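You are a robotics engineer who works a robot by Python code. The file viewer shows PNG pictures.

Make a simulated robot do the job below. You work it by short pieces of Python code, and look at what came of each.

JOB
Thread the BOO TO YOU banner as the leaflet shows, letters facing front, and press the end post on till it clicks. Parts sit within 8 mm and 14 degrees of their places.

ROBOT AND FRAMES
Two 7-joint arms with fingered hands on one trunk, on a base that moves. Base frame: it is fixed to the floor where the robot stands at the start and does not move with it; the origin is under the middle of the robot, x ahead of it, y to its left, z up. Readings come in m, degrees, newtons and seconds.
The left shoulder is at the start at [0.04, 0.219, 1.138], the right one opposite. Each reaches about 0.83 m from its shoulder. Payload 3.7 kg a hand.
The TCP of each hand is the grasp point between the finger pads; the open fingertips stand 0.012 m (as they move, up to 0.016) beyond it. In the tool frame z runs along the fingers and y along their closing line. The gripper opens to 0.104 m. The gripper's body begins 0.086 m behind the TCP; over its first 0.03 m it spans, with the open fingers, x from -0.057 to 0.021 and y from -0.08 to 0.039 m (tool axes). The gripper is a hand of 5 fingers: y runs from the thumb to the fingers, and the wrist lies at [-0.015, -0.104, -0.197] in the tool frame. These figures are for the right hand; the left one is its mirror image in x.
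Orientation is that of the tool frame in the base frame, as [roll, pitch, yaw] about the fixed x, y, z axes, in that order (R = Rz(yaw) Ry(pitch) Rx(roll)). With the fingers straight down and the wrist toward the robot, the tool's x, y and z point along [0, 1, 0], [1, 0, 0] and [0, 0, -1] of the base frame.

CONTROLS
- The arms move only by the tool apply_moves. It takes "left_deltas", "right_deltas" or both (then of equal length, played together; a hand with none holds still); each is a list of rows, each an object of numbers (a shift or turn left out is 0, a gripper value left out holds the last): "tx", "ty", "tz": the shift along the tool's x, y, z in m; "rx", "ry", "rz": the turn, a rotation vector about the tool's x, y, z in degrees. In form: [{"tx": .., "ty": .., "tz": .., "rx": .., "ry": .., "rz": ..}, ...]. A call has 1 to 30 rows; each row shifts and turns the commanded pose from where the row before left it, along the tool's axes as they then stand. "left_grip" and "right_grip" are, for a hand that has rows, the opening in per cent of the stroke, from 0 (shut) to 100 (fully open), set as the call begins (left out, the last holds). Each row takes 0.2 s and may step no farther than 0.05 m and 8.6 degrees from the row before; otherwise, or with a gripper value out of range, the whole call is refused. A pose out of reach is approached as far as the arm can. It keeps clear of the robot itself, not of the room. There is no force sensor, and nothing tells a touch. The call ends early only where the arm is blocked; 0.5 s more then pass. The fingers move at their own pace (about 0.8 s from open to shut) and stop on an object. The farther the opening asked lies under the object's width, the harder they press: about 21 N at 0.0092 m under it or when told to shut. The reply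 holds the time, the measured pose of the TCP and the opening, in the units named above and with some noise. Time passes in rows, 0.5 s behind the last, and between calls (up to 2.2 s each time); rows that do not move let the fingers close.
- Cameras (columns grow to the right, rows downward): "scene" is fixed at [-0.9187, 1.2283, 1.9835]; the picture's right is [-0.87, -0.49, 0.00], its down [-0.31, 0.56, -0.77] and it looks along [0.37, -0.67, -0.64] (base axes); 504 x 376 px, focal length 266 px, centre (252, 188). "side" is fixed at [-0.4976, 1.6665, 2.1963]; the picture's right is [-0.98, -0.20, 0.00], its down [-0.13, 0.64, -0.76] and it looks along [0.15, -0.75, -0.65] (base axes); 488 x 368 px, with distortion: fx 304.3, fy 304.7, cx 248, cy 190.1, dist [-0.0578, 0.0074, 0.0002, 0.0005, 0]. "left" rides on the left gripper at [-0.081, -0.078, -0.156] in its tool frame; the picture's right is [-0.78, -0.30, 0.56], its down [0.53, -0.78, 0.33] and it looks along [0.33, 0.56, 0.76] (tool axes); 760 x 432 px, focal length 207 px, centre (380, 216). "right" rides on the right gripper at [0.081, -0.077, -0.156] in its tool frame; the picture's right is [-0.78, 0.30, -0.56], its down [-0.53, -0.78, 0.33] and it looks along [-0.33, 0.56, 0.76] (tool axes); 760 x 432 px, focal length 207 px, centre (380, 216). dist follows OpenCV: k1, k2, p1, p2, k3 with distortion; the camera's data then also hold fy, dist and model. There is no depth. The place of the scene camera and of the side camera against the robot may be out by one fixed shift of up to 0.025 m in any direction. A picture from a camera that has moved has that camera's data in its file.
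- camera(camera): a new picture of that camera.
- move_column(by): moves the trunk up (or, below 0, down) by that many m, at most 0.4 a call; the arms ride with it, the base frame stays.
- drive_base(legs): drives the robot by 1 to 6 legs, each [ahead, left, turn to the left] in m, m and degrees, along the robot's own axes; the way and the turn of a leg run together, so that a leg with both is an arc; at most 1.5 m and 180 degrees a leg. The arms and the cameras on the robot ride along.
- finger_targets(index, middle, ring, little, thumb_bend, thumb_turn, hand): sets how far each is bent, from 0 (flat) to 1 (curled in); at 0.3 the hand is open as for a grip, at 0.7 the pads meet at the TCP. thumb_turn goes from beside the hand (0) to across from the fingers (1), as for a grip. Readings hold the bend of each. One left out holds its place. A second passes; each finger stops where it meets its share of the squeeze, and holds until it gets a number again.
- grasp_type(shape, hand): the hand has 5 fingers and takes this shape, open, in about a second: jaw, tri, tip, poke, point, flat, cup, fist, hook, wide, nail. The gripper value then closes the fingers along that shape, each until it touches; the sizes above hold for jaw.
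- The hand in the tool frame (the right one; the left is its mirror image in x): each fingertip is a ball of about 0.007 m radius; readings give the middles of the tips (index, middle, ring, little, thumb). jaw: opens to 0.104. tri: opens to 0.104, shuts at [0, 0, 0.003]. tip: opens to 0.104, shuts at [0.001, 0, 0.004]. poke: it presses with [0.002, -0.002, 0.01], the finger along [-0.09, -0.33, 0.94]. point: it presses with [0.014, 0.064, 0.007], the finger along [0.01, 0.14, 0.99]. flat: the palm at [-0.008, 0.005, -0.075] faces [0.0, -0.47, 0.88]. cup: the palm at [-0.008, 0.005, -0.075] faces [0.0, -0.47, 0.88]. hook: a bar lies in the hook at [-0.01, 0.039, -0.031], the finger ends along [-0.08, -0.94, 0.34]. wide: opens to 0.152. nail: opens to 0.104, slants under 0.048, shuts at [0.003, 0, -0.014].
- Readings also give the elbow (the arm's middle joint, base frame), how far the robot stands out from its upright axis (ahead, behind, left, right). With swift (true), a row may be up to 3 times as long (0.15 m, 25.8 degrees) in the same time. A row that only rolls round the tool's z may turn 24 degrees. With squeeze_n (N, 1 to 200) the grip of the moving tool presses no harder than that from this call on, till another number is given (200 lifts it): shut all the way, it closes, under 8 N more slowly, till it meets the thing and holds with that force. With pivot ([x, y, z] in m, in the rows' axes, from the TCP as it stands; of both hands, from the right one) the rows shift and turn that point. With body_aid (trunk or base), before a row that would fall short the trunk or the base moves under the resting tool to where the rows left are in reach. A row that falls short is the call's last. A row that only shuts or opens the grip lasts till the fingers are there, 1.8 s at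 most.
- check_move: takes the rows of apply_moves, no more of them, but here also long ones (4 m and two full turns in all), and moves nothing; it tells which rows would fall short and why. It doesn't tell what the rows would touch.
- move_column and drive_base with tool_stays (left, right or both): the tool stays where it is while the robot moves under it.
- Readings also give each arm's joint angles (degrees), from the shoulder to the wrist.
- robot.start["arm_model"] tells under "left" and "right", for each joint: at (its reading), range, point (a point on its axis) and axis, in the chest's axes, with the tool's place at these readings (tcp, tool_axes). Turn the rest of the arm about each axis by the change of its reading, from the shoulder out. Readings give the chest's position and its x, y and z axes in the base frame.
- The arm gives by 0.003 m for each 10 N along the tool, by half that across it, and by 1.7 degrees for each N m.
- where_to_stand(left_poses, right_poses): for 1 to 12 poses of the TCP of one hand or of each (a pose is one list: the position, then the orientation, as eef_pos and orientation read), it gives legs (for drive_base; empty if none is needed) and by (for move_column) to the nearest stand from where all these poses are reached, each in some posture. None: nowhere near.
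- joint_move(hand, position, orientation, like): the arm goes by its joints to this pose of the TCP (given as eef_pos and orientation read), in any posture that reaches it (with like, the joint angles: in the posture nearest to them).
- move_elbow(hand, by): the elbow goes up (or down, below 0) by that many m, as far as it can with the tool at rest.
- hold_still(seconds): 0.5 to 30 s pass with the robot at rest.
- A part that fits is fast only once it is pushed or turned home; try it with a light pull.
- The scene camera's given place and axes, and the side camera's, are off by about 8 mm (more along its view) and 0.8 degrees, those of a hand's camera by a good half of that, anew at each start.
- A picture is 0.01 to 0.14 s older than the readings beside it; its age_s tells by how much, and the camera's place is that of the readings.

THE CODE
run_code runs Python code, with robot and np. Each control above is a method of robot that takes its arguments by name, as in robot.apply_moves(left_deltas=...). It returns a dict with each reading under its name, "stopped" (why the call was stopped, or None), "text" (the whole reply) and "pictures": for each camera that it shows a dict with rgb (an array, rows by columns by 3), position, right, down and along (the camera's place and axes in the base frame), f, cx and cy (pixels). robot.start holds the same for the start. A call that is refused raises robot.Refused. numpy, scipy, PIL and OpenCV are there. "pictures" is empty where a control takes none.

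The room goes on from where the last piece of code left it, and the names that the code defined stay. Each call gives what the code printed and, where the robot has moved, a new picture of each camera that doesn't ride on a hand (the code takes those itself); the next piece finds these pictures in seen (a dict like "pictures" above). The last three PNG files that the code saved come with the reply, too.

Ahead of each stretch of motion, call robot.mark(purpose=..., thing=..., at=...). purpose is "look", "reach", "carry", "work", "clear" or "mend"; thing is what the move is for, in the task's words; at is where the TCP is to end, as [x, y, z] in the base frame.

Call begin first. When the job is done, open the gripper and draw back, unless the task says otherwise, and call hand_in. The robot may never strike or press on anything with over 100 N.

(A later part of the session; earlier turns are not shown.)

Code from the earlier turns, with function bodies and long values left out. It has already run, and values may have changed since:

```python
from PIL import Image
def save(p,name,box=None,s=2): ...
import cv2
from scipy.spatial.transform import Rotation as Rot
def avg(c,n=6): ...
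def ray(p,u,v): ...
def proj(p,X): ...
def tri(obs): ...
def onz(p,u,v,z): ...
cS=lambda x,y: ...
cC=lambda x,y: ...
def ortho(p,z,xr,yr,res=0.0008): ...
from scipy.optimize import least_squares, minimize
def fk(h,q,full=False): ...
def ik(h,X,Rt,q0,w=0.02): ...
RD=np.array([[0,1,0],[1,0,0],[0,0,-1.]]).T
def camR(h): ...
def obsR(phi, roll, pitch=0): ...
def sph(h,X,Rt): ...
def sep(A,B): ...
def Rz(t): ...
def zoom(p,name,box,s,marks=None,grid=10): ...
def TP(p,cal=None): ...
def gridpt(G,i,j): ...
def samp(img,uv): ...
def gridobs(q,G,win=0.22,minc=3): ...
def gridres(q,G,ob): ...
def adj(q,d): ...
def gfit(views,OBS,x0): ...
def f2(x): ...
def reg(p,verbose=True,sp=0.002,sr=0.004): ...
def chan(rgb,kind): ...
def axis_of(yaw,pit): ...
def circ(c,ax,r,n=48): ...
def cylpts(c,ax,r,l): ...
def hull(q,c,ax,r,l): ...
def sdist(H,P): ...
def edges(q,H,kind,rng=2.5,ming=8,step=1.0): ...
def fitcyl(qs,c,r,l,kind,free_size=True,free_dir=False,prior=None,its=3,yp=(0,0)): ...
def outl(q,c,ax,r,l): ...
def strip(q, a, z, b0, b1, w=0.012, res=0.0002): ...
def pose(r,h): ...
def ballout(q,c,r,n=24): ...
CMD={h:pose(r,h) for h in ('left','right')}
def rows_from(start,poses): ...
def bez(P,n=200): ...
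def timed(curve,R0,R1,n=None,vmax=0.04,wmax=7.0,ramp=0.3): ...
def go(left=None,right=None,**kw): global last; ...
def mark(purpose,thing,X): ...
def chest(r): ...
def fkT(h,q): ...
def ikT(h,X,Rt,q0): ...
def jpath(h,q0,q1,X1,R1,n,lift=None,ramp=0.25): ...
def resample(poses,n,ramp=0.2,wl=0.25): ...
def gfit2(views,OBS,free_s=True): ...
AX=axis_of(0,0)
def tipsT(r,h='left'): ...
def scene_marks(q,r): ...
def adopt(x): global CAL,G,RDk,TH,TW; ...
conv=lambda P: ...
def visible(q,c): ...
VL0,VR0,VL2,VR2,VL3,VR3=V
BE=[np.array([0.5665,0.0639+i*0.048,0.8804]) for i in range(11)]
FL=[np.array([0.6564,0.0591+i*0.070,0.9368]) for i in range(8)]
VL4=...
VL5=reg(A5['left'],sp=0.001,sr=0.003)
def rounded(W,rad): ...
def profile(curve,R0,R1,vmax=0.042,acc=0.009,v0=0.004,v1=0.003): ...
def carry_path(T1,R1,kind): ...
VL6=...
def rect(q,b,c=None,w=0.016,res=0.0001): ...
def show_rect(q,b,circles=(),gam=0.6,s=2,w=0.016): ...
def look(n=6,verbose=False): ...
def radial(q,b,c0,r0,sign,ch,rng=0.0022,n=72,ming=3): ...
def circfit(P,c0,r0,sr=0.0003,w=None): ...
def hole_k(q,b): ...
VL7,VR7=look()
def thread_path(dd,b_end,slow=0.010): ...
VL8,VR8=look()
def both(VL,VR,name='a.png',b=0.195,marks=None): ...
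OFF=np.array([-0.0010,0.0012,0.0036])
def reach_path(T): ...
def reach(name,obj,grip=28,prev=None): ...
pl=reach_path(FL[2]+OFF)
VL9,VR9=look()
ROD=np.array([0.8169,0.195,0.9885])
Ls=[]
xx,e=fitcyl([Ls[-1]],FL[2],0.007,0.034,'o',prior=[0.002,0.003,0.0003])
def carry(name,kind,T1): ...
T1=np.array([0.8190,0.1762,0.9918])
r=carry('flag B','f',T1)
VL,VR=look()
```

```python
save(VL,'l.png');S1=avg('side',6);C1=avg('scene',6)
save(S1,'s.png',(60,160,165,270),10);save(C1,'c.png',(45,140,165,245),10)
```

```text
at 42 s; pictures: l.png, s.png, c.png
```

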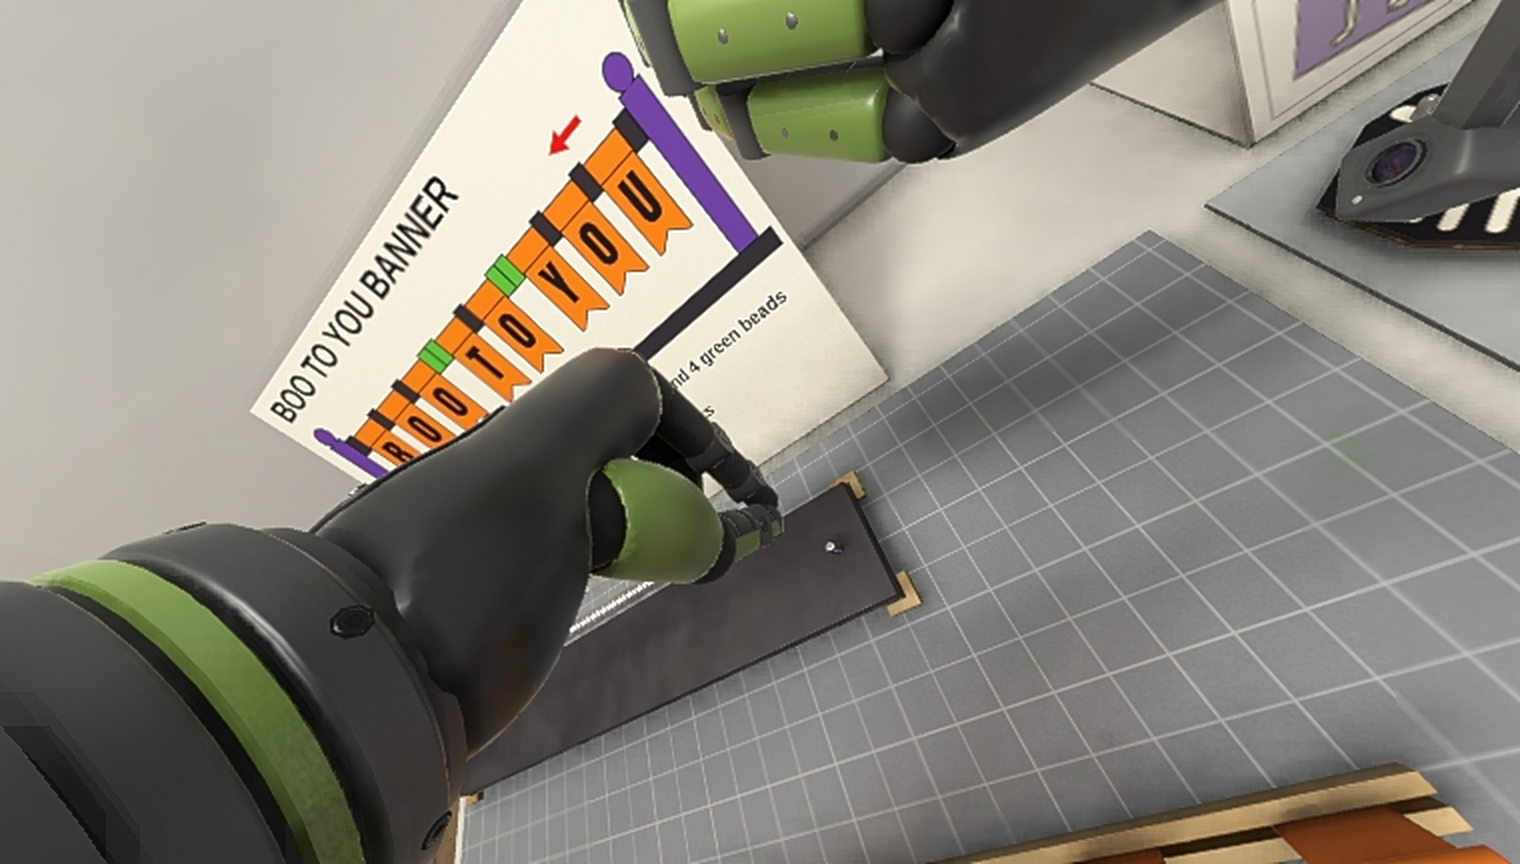

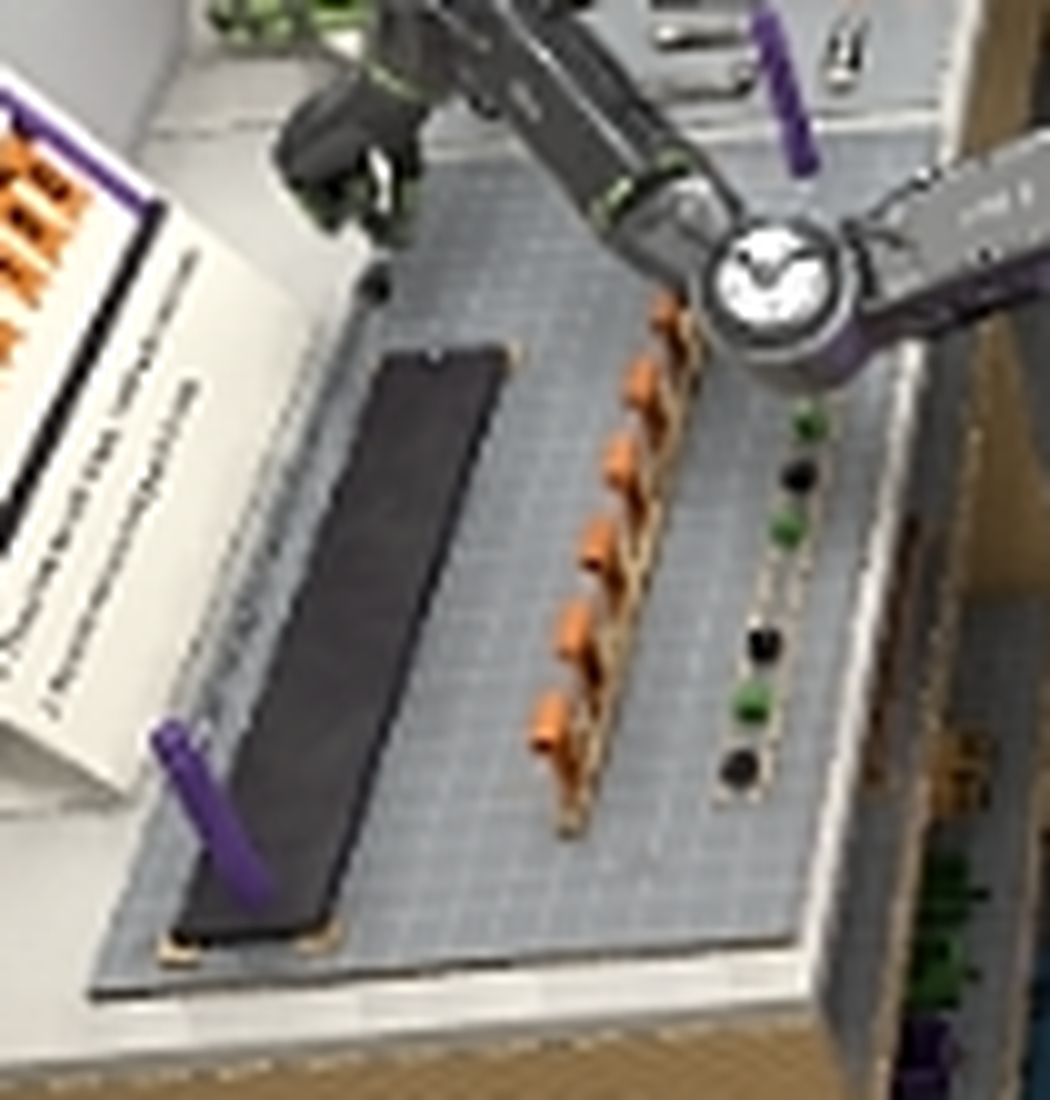

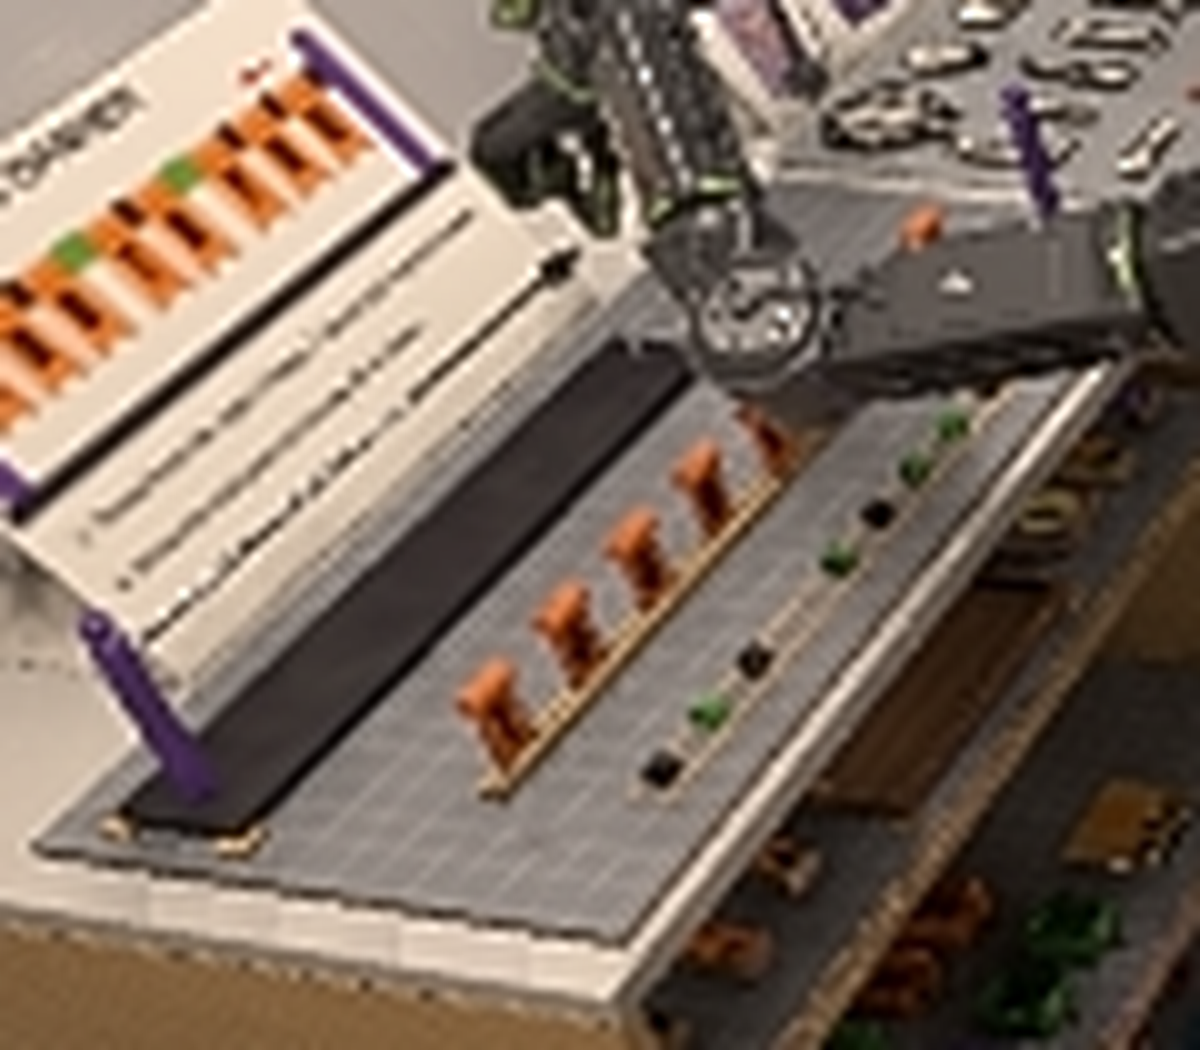

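```python
OFFF=np.array([-0.0003,0.0012,0.0012]);OFFB=np.array([-0.0005,0.0028,0.0032])
T=FL[2]+OFFF;X0=CMD['left'][0]
pl=profile(rounded([X0,[0.76,0.174,0.995],[T[0],T[1],0.995],T],[0.03,0.04]),RD,RD)
mark('mend','flag B',T)
r=go(pl,left_grip=26)
VL,VR=look()
xx,e=fitcyl([VL],FL[2],0.0069,0.034,'o',free_size=False,prior=[0.002,0.003,0.0003]);print(xx[:5]*1000,e,VL['position']-xx[:3])
zoom(VL,'a.png',(330,200,450,310),9,scene_marks(VL,r))
```

```text
left t 44.8 at [0.6561 0.2013 0.9408] err mm [-0.   1.   2.8] deg [-0.1  0.  -0.2] w 0.0269
[652.7009 198.2978 936.1942   6.8987  33.9997] 0.09962531069639384 [-0.0751 -0.0804  0.1578]
at 45 s; pictures: scene, side, a.png
```

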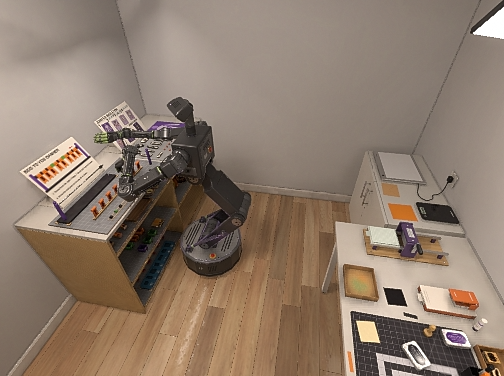

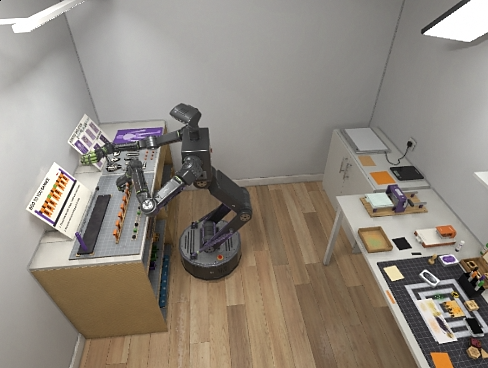

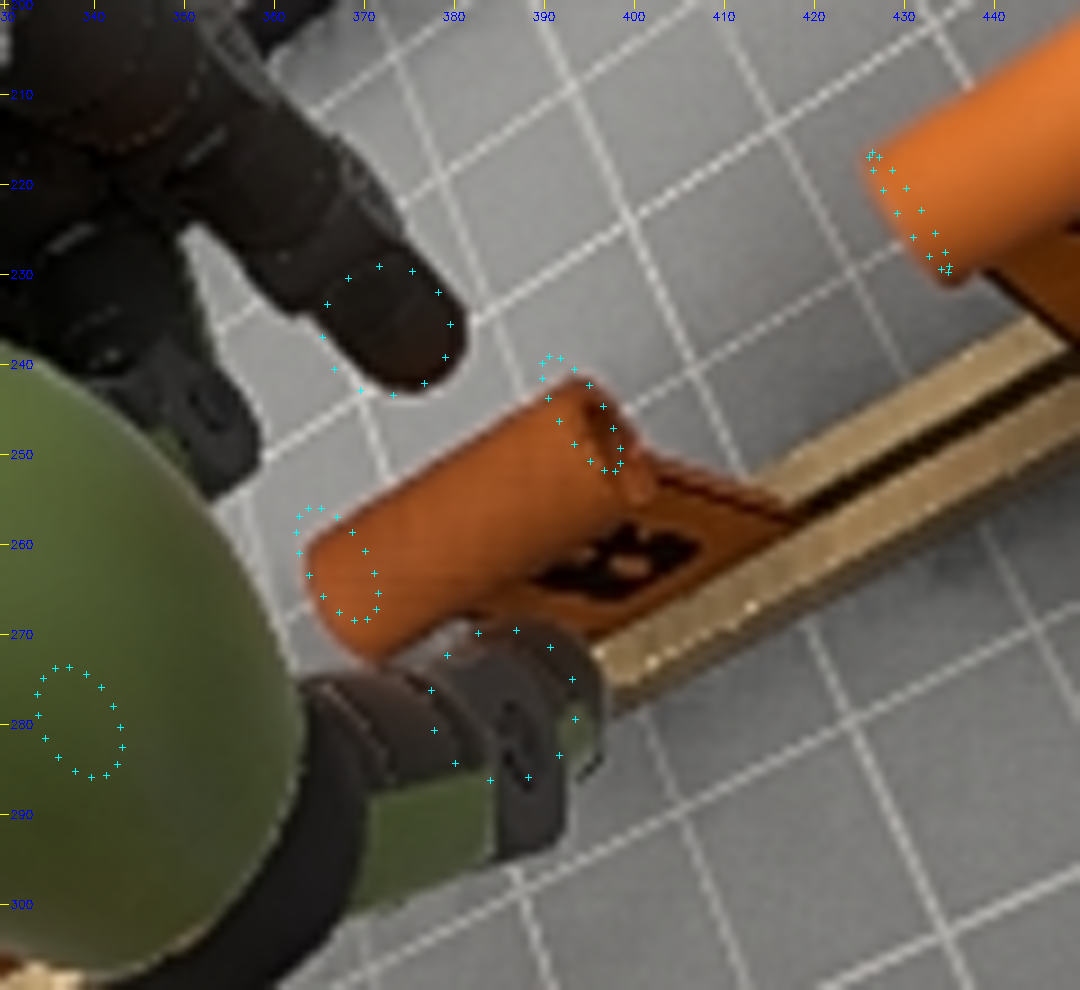

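```python
r=go([CMD['left']],left_grip=0,squeeze_n=8);print(r['left_fingertips'],r['left_bend'])
VL,VR=look()
xx,e=fitcyl([VL],FL[2]-[0.003,0,0],0.0069,0.034,'o',free_size=False,free_dir=True,prior=[0.002,0.003,0.0003]);print(xx[:5]*1000,np.degrees(xx[5:]),e,VL['position']-xx[:3],VL['position']-T)
zoom(VL,'a.png',(330,200,450,310),9,scene_marks(VL,r))
```

```text
left t 45.9 at [0.6563 0.2013 0.9408] err mm [0.2 1.  2.8] deg [-0.1 -0.1 -0.2] w 0.0106
[[-0.0023, 0.0099, 0.0039], [0.009, -0.004, -0.0488], [0.025, -0.0066, -0.0572], [0.0345, -0.0085, -0.0633], [-0.0002, -0.0155, 0.0034]] [0.67, 0.94, 0.96, 0.97, 0.65, 1.0]
[653.2067 197.8414 936.8638   6.9013  34.0001] [-2.307  -3.9465] 0.19499264415098472 [-0.0754 -0.0799  0.157 ] [-0.0782 -0.0824  0.1559]
at 46 s; pictures: scene, side, a.png
```

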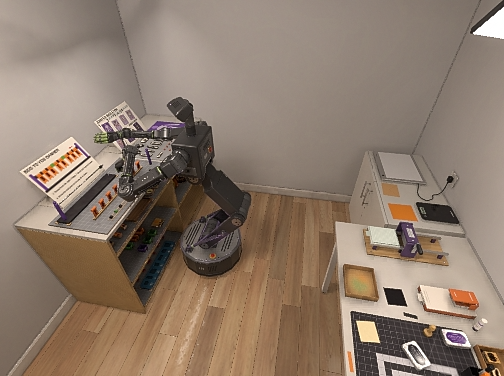

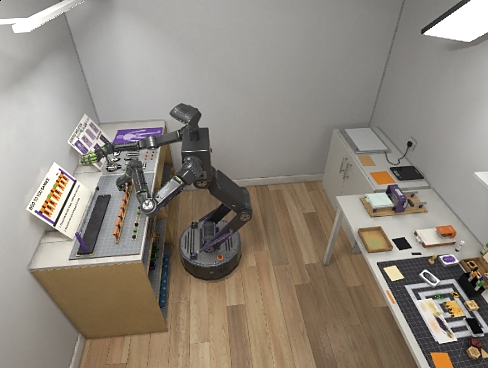

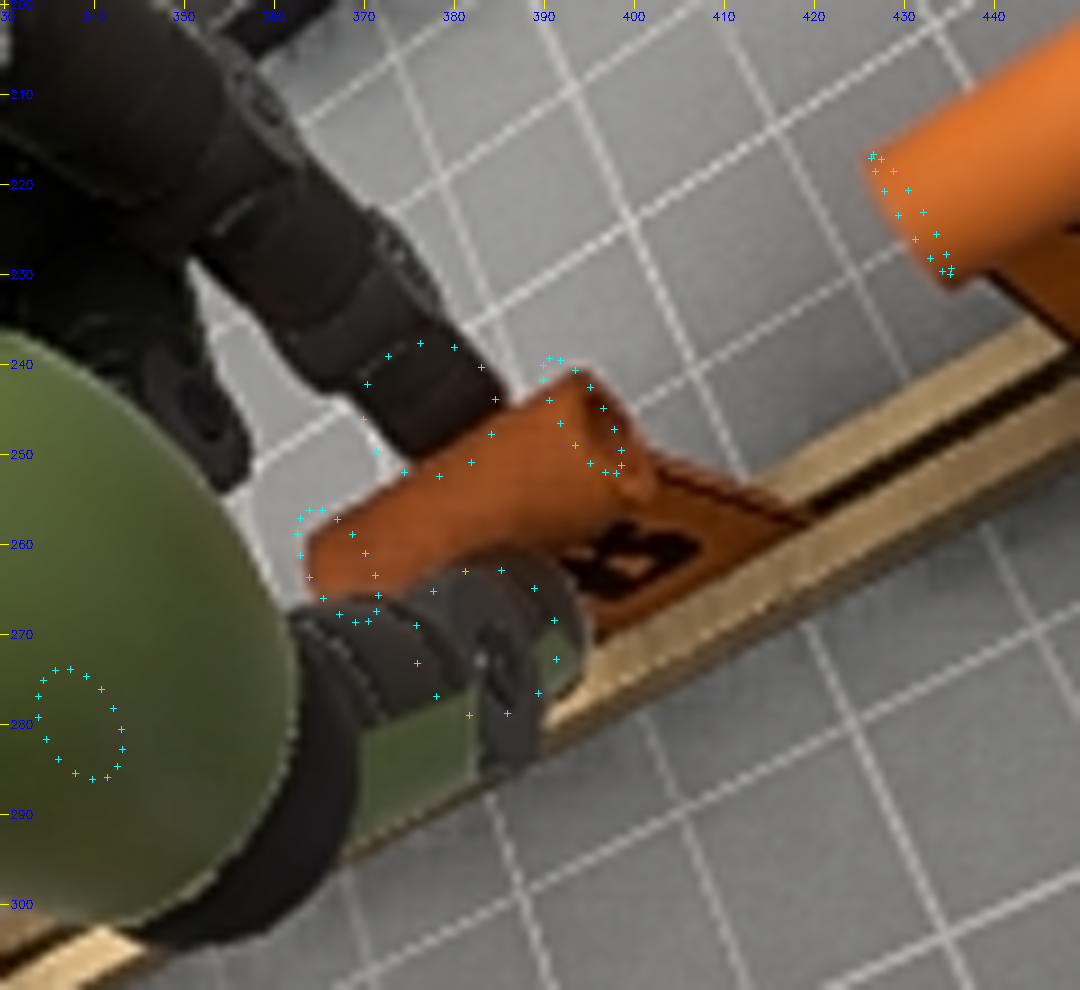

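```python
OFFF=np.array([0.0018,0.0012,0.0008]);OFFB=np.array([0.0012,0.0028,0.0032])
def carry(name,kind,T1,R1=None):
    pl=carry_path(T1,RD if R1 is None else R1,kind)
    mark('carry',name,T1)
    return go(pl)
T1=np.array([0.8200,0.1755,0.9903])
r=carry('flag B','f',T1);print(r['left_fingertips'])
VL,VR=look();print(VL['position']-T1)
both(VL,VR,b=0.17)
zoom(VR,'b.png',(220,0,360,110),8)
```

```text
left t 48.3 at [0.8184 0.1727 0.9908] err mm [-1.6 -2.8  0.5] deg [ 0.1 -0.  -0.2] w 0.011
[[-0.001, 0.0099, 0.0032], [0.0091, -0.0018, -0.0579], [0.0248, -0.005, -0.065], [0.0363, -0.0063, -0.0702], [0.0003, -0.0144, 0.0018]]
[-0.0794 -0.0845  0.1554]
at 48 s; pictures: scene, side, a.png, b.png
```

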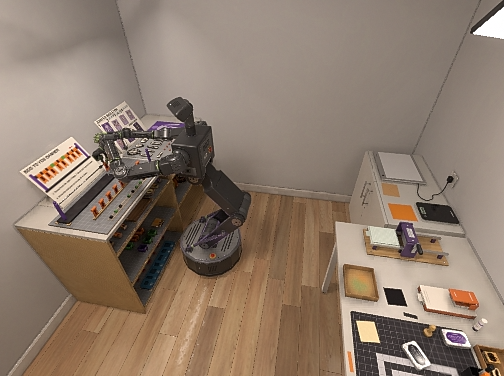

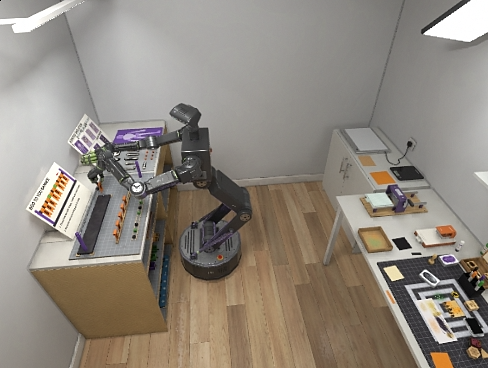

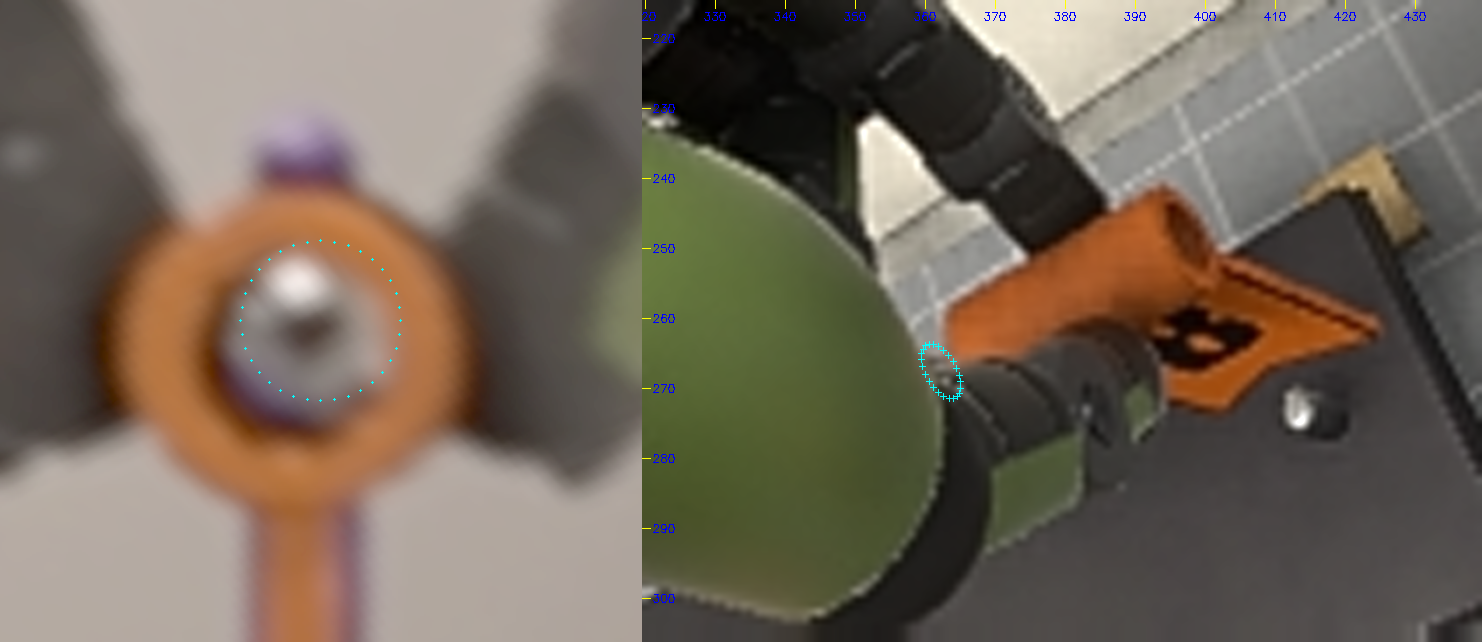

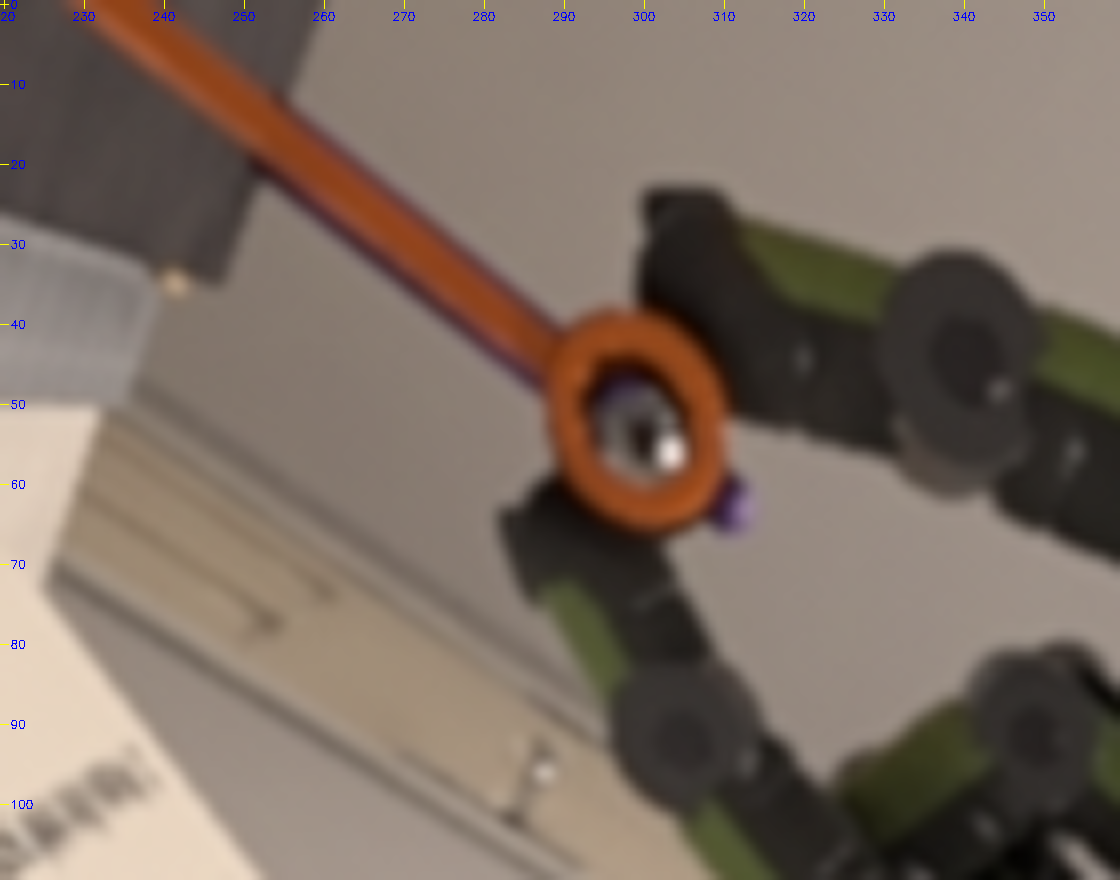

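```python
def meas_flag(VL,VR,b0,verbose=True):
    o=chan(VR['rgb'],'o');c=ROD[[0,2]].copy();bN=b0-0.017
    for it in range(3):
        P,g,th=radial(VR,bN,c,0.0072,-1,o,rng=0.003 if it==0 else 0.0015,ming=8);m=abs(th-1.5*np.pi)>0.5;y,e2=circfit(P[m],c,0.0072,0.001);c=y[:2]
    # left view: sleeve outline, with the near end tied to the right view
    x=np.r_[c[0],b0,c[1],0,0]
    for it in range(3):
        ax=axis_of(x[3],x[4]);E=edges(VL,hull(VL,x[:3],ax,0.007,0.034),'o',rng=3.5 if it==0 else 1.5,ming=14)
        near=lambda x:x[:3]-axis_of(x[3],x[4])*0.017
        oR,dR=ray(VR,*proj(VR,[c[0],bN,c[1]])[0])
        s=least_squares(lambda x:np.r_[sdist(hull(VL,x[:3],axis_of(x[3],x[4]),0.007,0.034),E)/0.3,np.cross(near(x)-oR,dR)/0.00003,x[3:]/0.05],x,loss='cauchy',x_scale=[.001]*3+[.03]*2);x=s.x
    ax=axis_of(x[3],x[4]);far=x[:3]+ax*0.017;nr=x[:3]-ax*0.017
    g=VR['rgb'].astype(float);ch=(g[...,0]-g[...,2])/(g[...,0]+g[...,2]+20)*150;cf=far[[0,2]]
    for it in range(3):
        P,gg,th=radial(VR,far[1],cf,0.0047,+1,ch,rng=0.0015,ming=5);z,e3=circfit(P,cf,0.0047,0.001);cf=z[:2]
    R0=ROD[[0,2]]
    if verbose: print('near',((nr[[0,2]]-R0)*1e3).round(2),'r',round(y[2]*1e3,2),round(e2,2),'| b',round(x[1],4),'yaw,pit',np.degrees(x[3:]).round(1),'far(left cam)',((far[[0,2]]-R0)*1e3).round(2),'| far(see-through)',((z[:2]-R0)*1e3).round(2),'r',round(z[2]*1e3,2),round(e3,2))
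    return dict(near=nr,far=far,see=np.array([z[0],far[1],z[1]]),c=x[:3],ax=ax,rN=y[2],rF=z[2],E=E)
def show_flag(VL,VR,m,name='a.png'):
    R0=ROD[[0,2]];bF=m['far'][1];kN=(bF-VR['position'][1])/(m['near'][1]-VR['position'][1]);cN=VR['position'][[0,2]]+(m['near'][[0,2]]-VR['position'][[0,2]])*kN
    a=show_rect(VR,bF,[(0,0,0.004,(0,255,255)),(*(cN-R0),m['rN']*kN,(0,255,0)),(*(m['see'][[0,2]]-R0),m['rF'],(255,255,0))],gam=0.8)
    l=zoom(VL,None,(345,220,435,290),9,np.vstack([outl(VL,m['c'],m['ax'],0.007,0.034),proj(VL,circ(ROD,AX,0.004,12))]));l=l[np.clip(np.arange(642),0,629)]
    Image.fromarray(np.hstack([a,l])).save(name)
m=meas_flag(VL,VR,0.171);show_flag(VL,VR,m)
```

```text
near [-1.44 -1.34] r 7.41 0.2 | b 0.1714 yaw,pit [-2.2  1.9] far(left cam) [-0.12 -0.22] | far(see-through) [-0.71 -0.97] r 4.68 0.13
at 48 s; pictures: a.png
```

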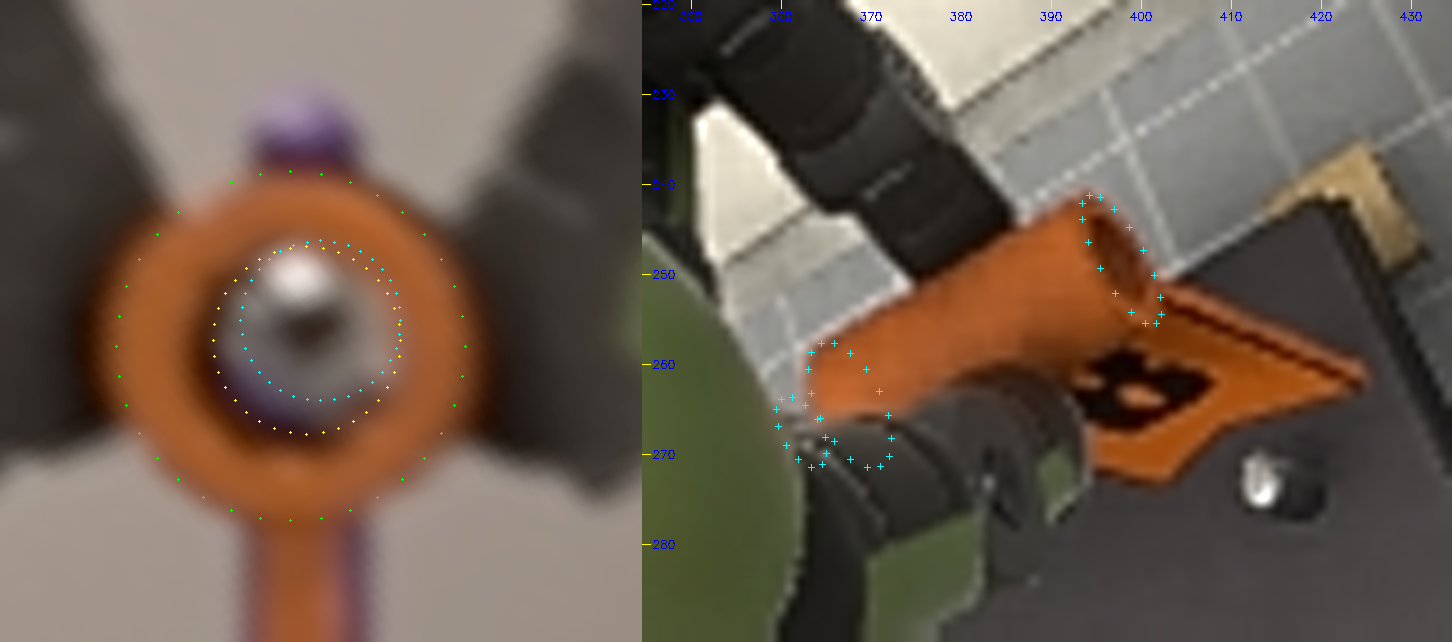

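```python
pl=thread_path([0.0008,0.0010],0.236,slow=0.012)
mark('work','thread flag B on the rod',pl[-1][0])
r=go(pl);print(len(pl),r['left_fingertips'])
VL,VR=look()
m2=meas_flag(VL,VR,0.232);both(VL,VR,marks=outl(VL,m2['c'],m2['ax'],0.007,0.034))
```

```text
left t 50.8 at [0.8199 0.2339 0.9928] err mm [-0.9 -2.1  1.5] deg [ 0.1 -0.1 -0.2] w 0.0102
11 [[-0.0023, 0.0087, 0.0039], [0.0091, -0.0018, -0.0579], [0.0253, -0.0042, -0.0654], [0.0366, -0.0048, -0.0711], [-0.0019, -0.0152, 0.0026]]
near [ 0.51 -0.12] r 7.74 0.11 | b 0.2313 yaw,pit [1.3 2.6] far(left cam) [-0.23  1.44] | far(see-through) [-0.23  0.06] r 5.36 0.1
at 51 s; pictures: scene, side, a.png
```

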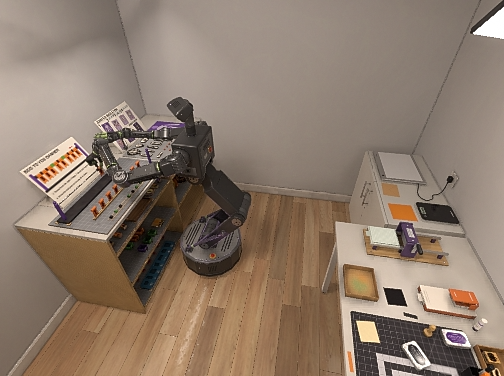

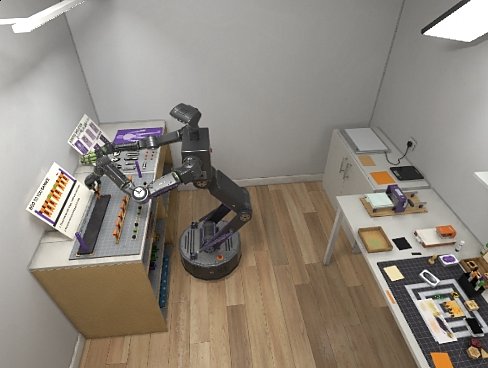

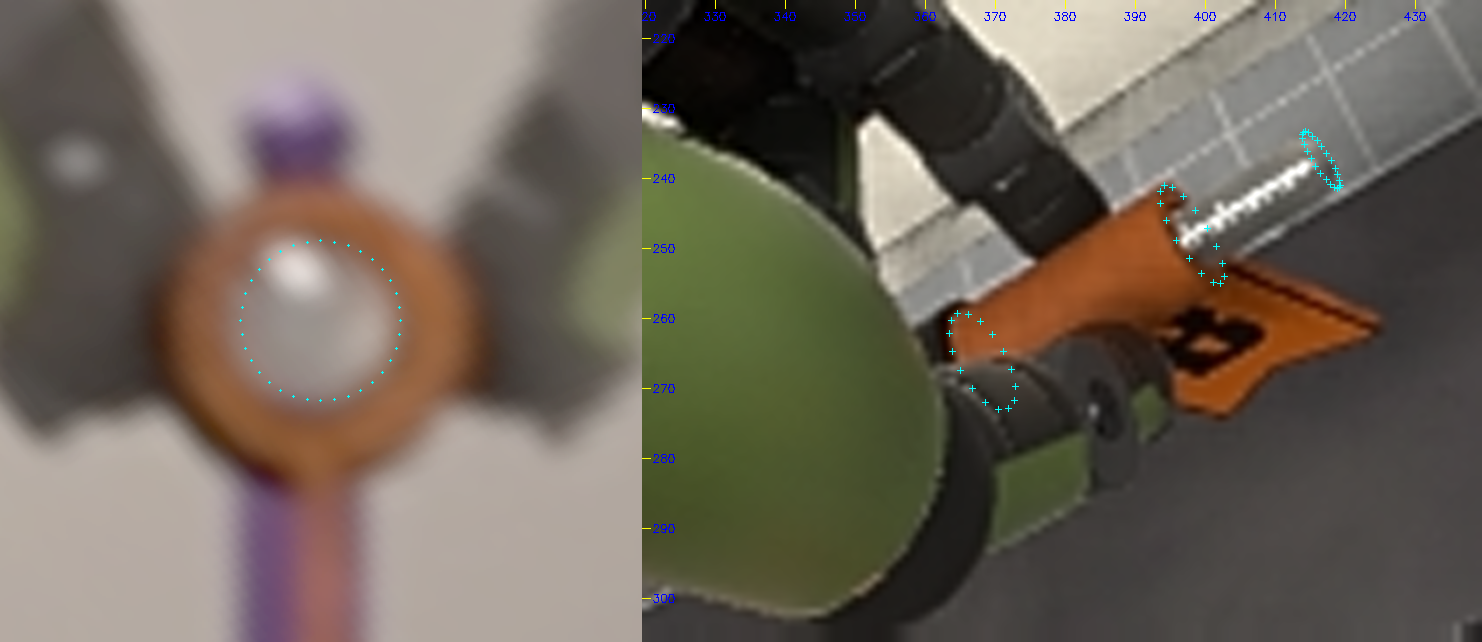

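```python
def lookL(n=4): return reg(dict(avg('left',n),cam='left'),False,sp=0.001,sr=0.003)
def meas_bead(VL,VR,b0,kind,verbose=True):
    g=VR['rgb'].astype(float);ch=-g[...,0] if kind=='k' else chan(VR['rgb'],'g');R0=ROD[[0,2]];c=R0.copy();bN=b0-0.006
    cho=-g.mean(2) if kind=='k' else ch
    for it in range(3):
        P,gg,th=radial(VR,bN,c,0.0094,-1,cho,rng=0.003 if it==0 else 0.0015,ming=10 if kind=='k' else 5);m=(abs(np.sin(th))>(0.62 if kind=='k' else 0));y,e2=circfit(P[m],c,0.0094,0.0002);c=y[:2]
    cf=c.copy()
    for it in range(3):
        P,gg,th=radial(VR,b0+0.006,cf,0.0051,+1,ch,rng=0.0013);z,e3=circfit(P,cf,0.0051,0.0005);cf=z[:2]
    x=np.r_[c[0],b0,c[1]];oR,dR=ray(VR,*proj(VR,[c[0],bN,c[1]])[0])
    for it in range(3):
        E=edges(VL,hull(VL,x,AX,0.0092,0.012),kind,rng=3.5 if it==0 else 1.5,ming=14)
        s=least_squares(lambda x:np.r_[sdist(hull(VL,x,AX,0.0092,0.012),E)/0.3,np.cross(x-AX*0.006-oR,dR)/0.00003],x,loss='cauchy',x_scale=0.001);x=s.x
    if verbose: print('near',((c-R0)*1e3).round(2),'r',round(y[2]*1e3,2),round(e2,2),'| b',round(x[1],4),'| hole',((cf-R0)*1e3).round(2),'r',round(z[2]*1e3,2),round(e3,2))
    return dict(near=np.array([c[0],bN,c[1]]),far=np.array([cf[0],b0+0.006,cf[1]]),see=np.array([cf[0],b0+0.006,cf[1]]),c=x,ax=AX,rN=y[2],rF=z[2],kind=kind)
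def show_part(VL,VR,m,name='a.png'):
    R0=ROD[[0,2]];bF=m['far'][1];kN=(bF-VR['position'][1])/(m['near'][1]-VR['position'][1]);cN=VR['position'][[0,2]]+(m['near'][[0,2]]-VR['position'][[0,2]])*kN
    a=show_rect(VR,bF,[(0,0,0.004,(0,255,255)),(*(cN-R0),m['rN']*kN,(0,255,0)),(*(m['see'][[0,2]]-R0),m['rF'],(255,255,0))],gam=0.7)
    sz=(0.0092,0.012) if 'kind' in m else (0.0072,0.034)
    l=zoom(VL,None,(345,220,435,290),9,np.vstack([outl(VL,m['c'],m['ax'],*sz),proj(VL,circ(ROD,AX,0.004,12))]));l=l[np.clip(np.arange(642),0,629)]
    Image.fromarray(cv2.resize(np.hstack([a,l]),None,fx=0.7,fy=0.7,interpolation=cv2.INTER_AREA)).save(name)
TPRE={'f':np.array([0.8206,0.1765,0.9905]),'b':np.array([0.8192,0.1865,0.9912])}
def fetch(name,kind,idx):
    """kind: f flag, k black, g green"""
    global VL,VR,M,KIND,NAME
    KIND,NAME=kind,name;obj=FL[idx] if kind=='f' else BE[idx];T=obj+(OFFF if kind=='f' else OFFB)
    pl=reach_path(T);mark('reach',name,T)
    go(pl,left_grip=26 if kind=='f' else 29)
    q=lookL();sz=(0.0071,0.034) if kind=='f' else (0.0092,0.012)
    xx,e=fitcyl([q],obj,*sz,'o' if kind=='f' else kind,free_size=False,prior=[0.002,0.002,0.0003]);rel=xx[:3]-q['position']
    print('part',((xx[:3]-obj)*1e3).round(1),'from camera',(rel*1e3).round(1))
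    zoom(q,'p.png',(340,215,430,295),6,outl(q,xx[:3],AX,*sz))
    assert abs(rel[0]-0.0765)<0.0035 and abs(rel[1]-0.081)<0.003,'off'
    r=go([CMD['left']],left_grip=0,squeeze_n=8)
    assert (0.007<r['left_width']<0.015) if kind=='f' else (0.0105<r['left_width']<0.020),'width'
    bring()
def bring():
    global VL,VR,M
    kind=KIND;T1=TPRE['f' if kind=='f' else 'b'].copy();r=carry(NAME,kind,T1);print(r['left_fingertips'][0],r['left_fingertips'][4])
    assert r['left_width']>0.006,'lost'
    measure()
def measure(name='a.png'):
    global VL,VR,M
    VL,VR=look();b0=VL['position'][1]+0.081
    M=meas_flag(VL,VR,b0) if KIND=='f' else meas_bead(VL,VR,b0,KIND);M['cam']=VL['position'];print('in hand',((M['c']-VL['position'])*1e3).round(1),'cam-cmd',((VL['position']-CMD['left'][0])*1e3).round(1))
    show_part(VL,VR,M,name)
fetch('second black bead','k',5)
```

```text
left t 55.5 at [0.5675 0.307  0.8851] err mm [-0.2  0.3  1.5] deg [-0.1  0.  -0.1] w 0.0309
part [-0.3  0.1  0.1] from camera [  76.9   80.2 -158.7]
left t 57.0 at [0.5677 0.3067 0.8849] err mm [-0.   0.   1.3] deg [-0.1 -0.1 -0.1] w 0.0164
left t 60.4 at [0.8191 0.1844 0.9928] err mm [-0.1 -2.1  1.6] deg [-0.  -0.  -0.1] w 0.0163
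[-0.001, 0.0138, 0.0028] [-0.0003, -0.015, 0.003]
near [ 0.97 -0.45] r 9.55 0.05 | b 0.183 | hole [ 1.62 -0.48] r 5.35 0.15
in hand [  77.5   80.9 -158.6] cam-cmd [-78.8 -84.4 155.4]
at 60 s; pictures: scene, side, p.png, a.png
```

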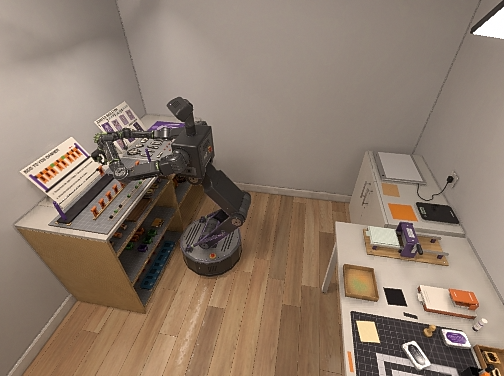

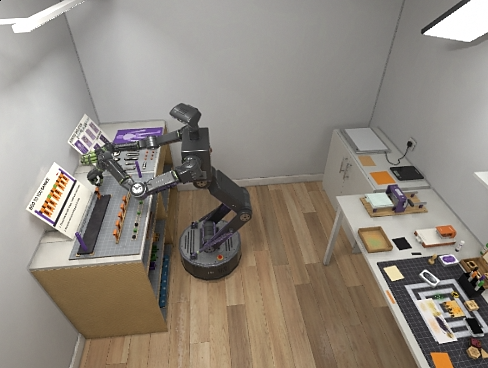

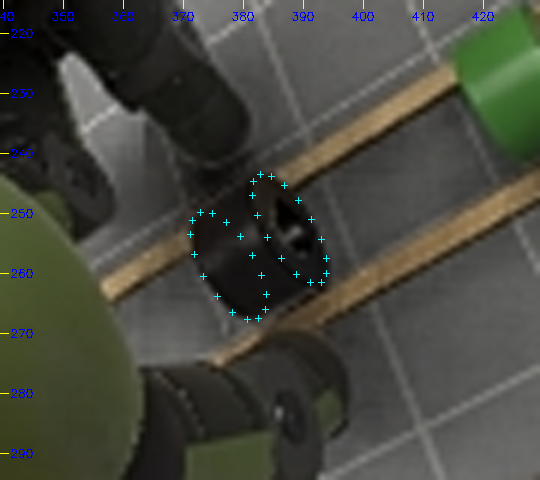

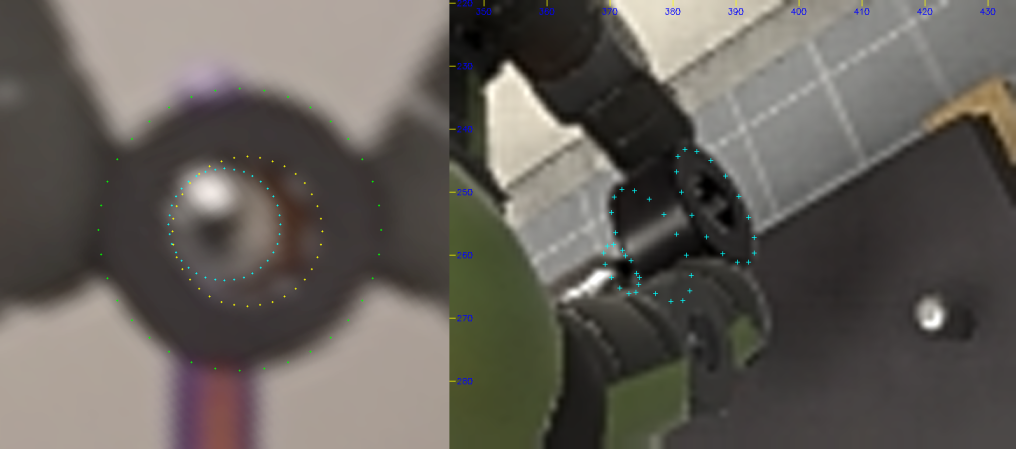

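```python
def thread(dd=None,past=0.020):
    global VL,VR,M2
    half=0.017 if KIND=='f' else 0.006
    if dd is None: dd=ROD[[0,2]]-(0.5*M['see']+0.5*M['near'])[[0,2]]
    dd=np.array(dd);gap=ROD[1]-(M['c'][1]+half)
    pl=thread_path(dd,CMD['left'][0][1]+gap+2*half+past,slow=gap+0.005)
    mark('work','thread '+NAME+' on the rod',pl[-1][0])
    r=go(pl);VL,VR=look();b0=VL['position'][1]+(M['c']-M['cam'])[1]
    M2=meas_flag(VL,VR,b0) if KIND=='f' else meas_bead(VL,VR,b0,KIND)
    slip=(M2['c']-VL['position'])-(M['c']-M['cam']);print('dd',(dd*1e3).round(2),'slip',(slip*1e3).round(1),'trailing face past tip',round((M2['c'][1]-half-ROD[1])*1e3,1))
    l=zoom(VL,None,(340,215,440,295),5,proj(VL,circ(ROD,AX,0.004,12)));a=cv2.resize(show_rect(VR,0.2,[(0,0,0.004,(0,255,255))],gam=0.7),(400,400))
    Image.fromarray(np.hstack([a,l])).save('t.png')
    assert np.linalg.norm(slip)<0.003 and np.linalg.norm((M2['near']-ROD)[[0,2]])<0.002 and r['left_width']>0.006,'check'
thread([-0.0012,0.00045])
fetch('first flag O','f',4)
```

```text
left t 62.7 at [0.8173 0.2217 0.9931] err mm [-0.7 -2.8  1.5] deg [ 0.   0.  -0.2] w 0.0162
near [-0.04  0.44] r 9.49 0.12 | b 0.2205 | hole [-0.52  0.01] r 4.79 0.1
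dd [-1.2   0.45] slip [ 0.1 -0.2  0.3] trailing face past tip 19.5
left t 66.3 at [0.6591 0.3407 0.9394] err mm [0.9 0.4 1.8] deg [-0.1  0.1 -0.1] w 0.0287
part [-0.2 -0.4 -1.4] from camera [  76.2   81.2 -157.7]
left t 67.6 at [0.6592 0.3409 0.9399] err mm [1.  0.6 2.3] deg [-0.1  0.  -0.1] w 0.011
left t 71.4 at [0.8209 0.1759 0.9919] err mm [ 0.3 -0.6  1.4] deg [-0.  -0.  -0.1] w 0.0101
[-0.0019, 0.0107, 0.0044] [-0.0009, -0.0123, 0.0024]
near [ 2.28 -0.51] r 7.46 0.1 | b 0.1731 yaw,pit [-0.4  0.3] far(left cam) [ 2.5  -0.35] | far(see-through) [ 0.87 -0.33] r 4.16 0.12
in hand [  77.2   80.6 -158.5] cam-cmd [-78.5 -84.  156. ]
at 71 s; pictures: scene, side, t.png, p.png, a.png
```

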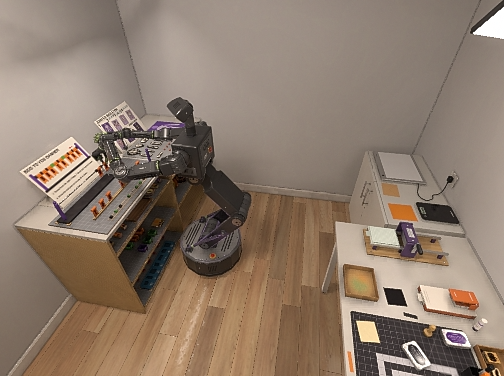

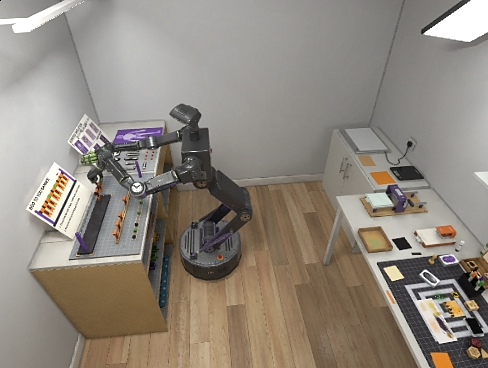

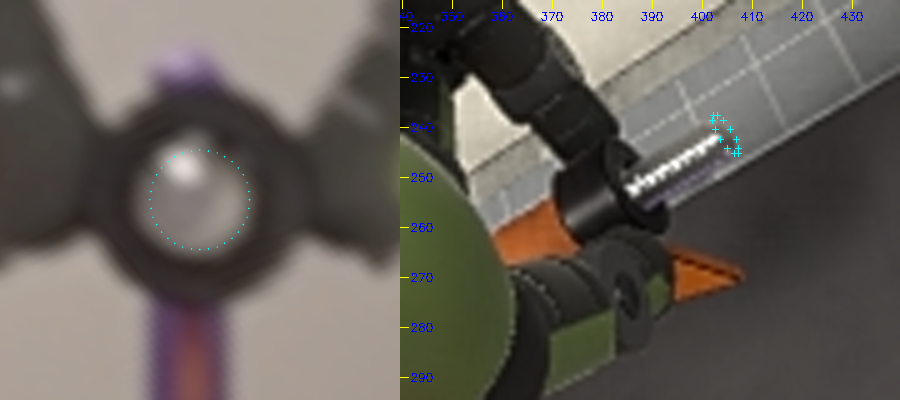

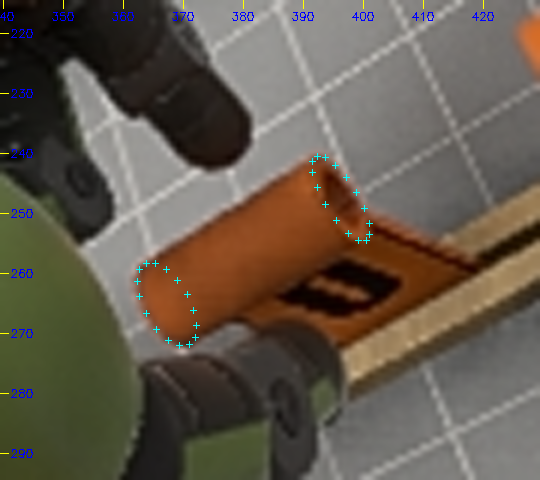

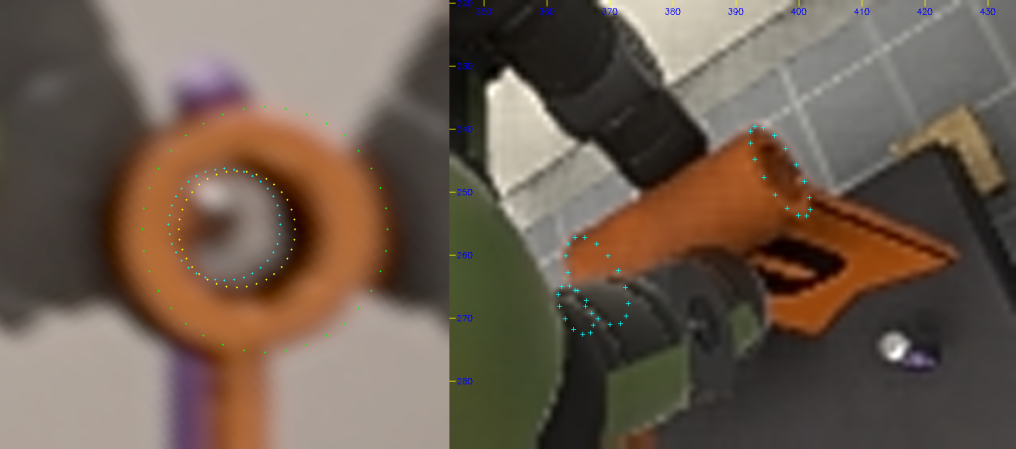

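```python
bN=M['near'][1];o=chan(VR['rgb'],'o')
P,g,th=radial(VR,bN,ROD[[0,2]]+[0.0012,-0.0003],0.0074,-1,o,rng=0.002,ming=5,n=36)
print(np.c_[np.degrees(th),np.linalg.norm(P-ROD[[0,2]]-[0.0012,-0.0003],axis=1)*1e3,g].round(1).T)
q=dict(VR);ims=[]
for c in (np.clip(o*1.8,0,255),VR['rgb'][...,0]*1.3,VR['rgb'][...,2]*1.6):
    q['rgb']=np.repeat(np.clip(c,0,255)[...,None],3,2).astype(np.uint8);ims.append(show_rect(q,bN,[(0.0012,-0.0003,0.0074,(0,255,0))],gam=1,s=2,w=0.013))
Image.fromarray(np.hstack(ims)).save('a.png')
```

```text
[[  0.   10.   20.   30.   40.   50.   60.   70.   80.   90.  100.  110.  120.  130.  140.  150.  160.  170.  180.  190.  200.  210.  220.  230.
  240.  250.  260.  270.  280.  290.  300.  310.  320.  330.  340.  350. ]
 [  8.2   8.1   8.    7.8   7.5   7.1   7.    7.    7.1   7.2   7.3   7.3   7.3   7.3   7.6   7.5   7.6   7.6   7.6   7.7   7.6   7.6   7.6   7.6
    7.7   7.8   7.4   7.    7.2   7.4   7.4   7.4   7.3   7.7   8.2   8.2]
 [ 48.1  50.3  51.   51.4  48.1  47.5  47.   48.1  50.5  57.   62.6  60.4  52.3  48.6  44.7  46.6  47.4  46.5  49.1  51.2  53.8  54.3  56.9  58.2
   61.7  55.9  25.7  16.7  36.9  42.8  43.   40.9  42.8  40.8  43.1  45.8]]
at 71 s; pictures: a.png
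```

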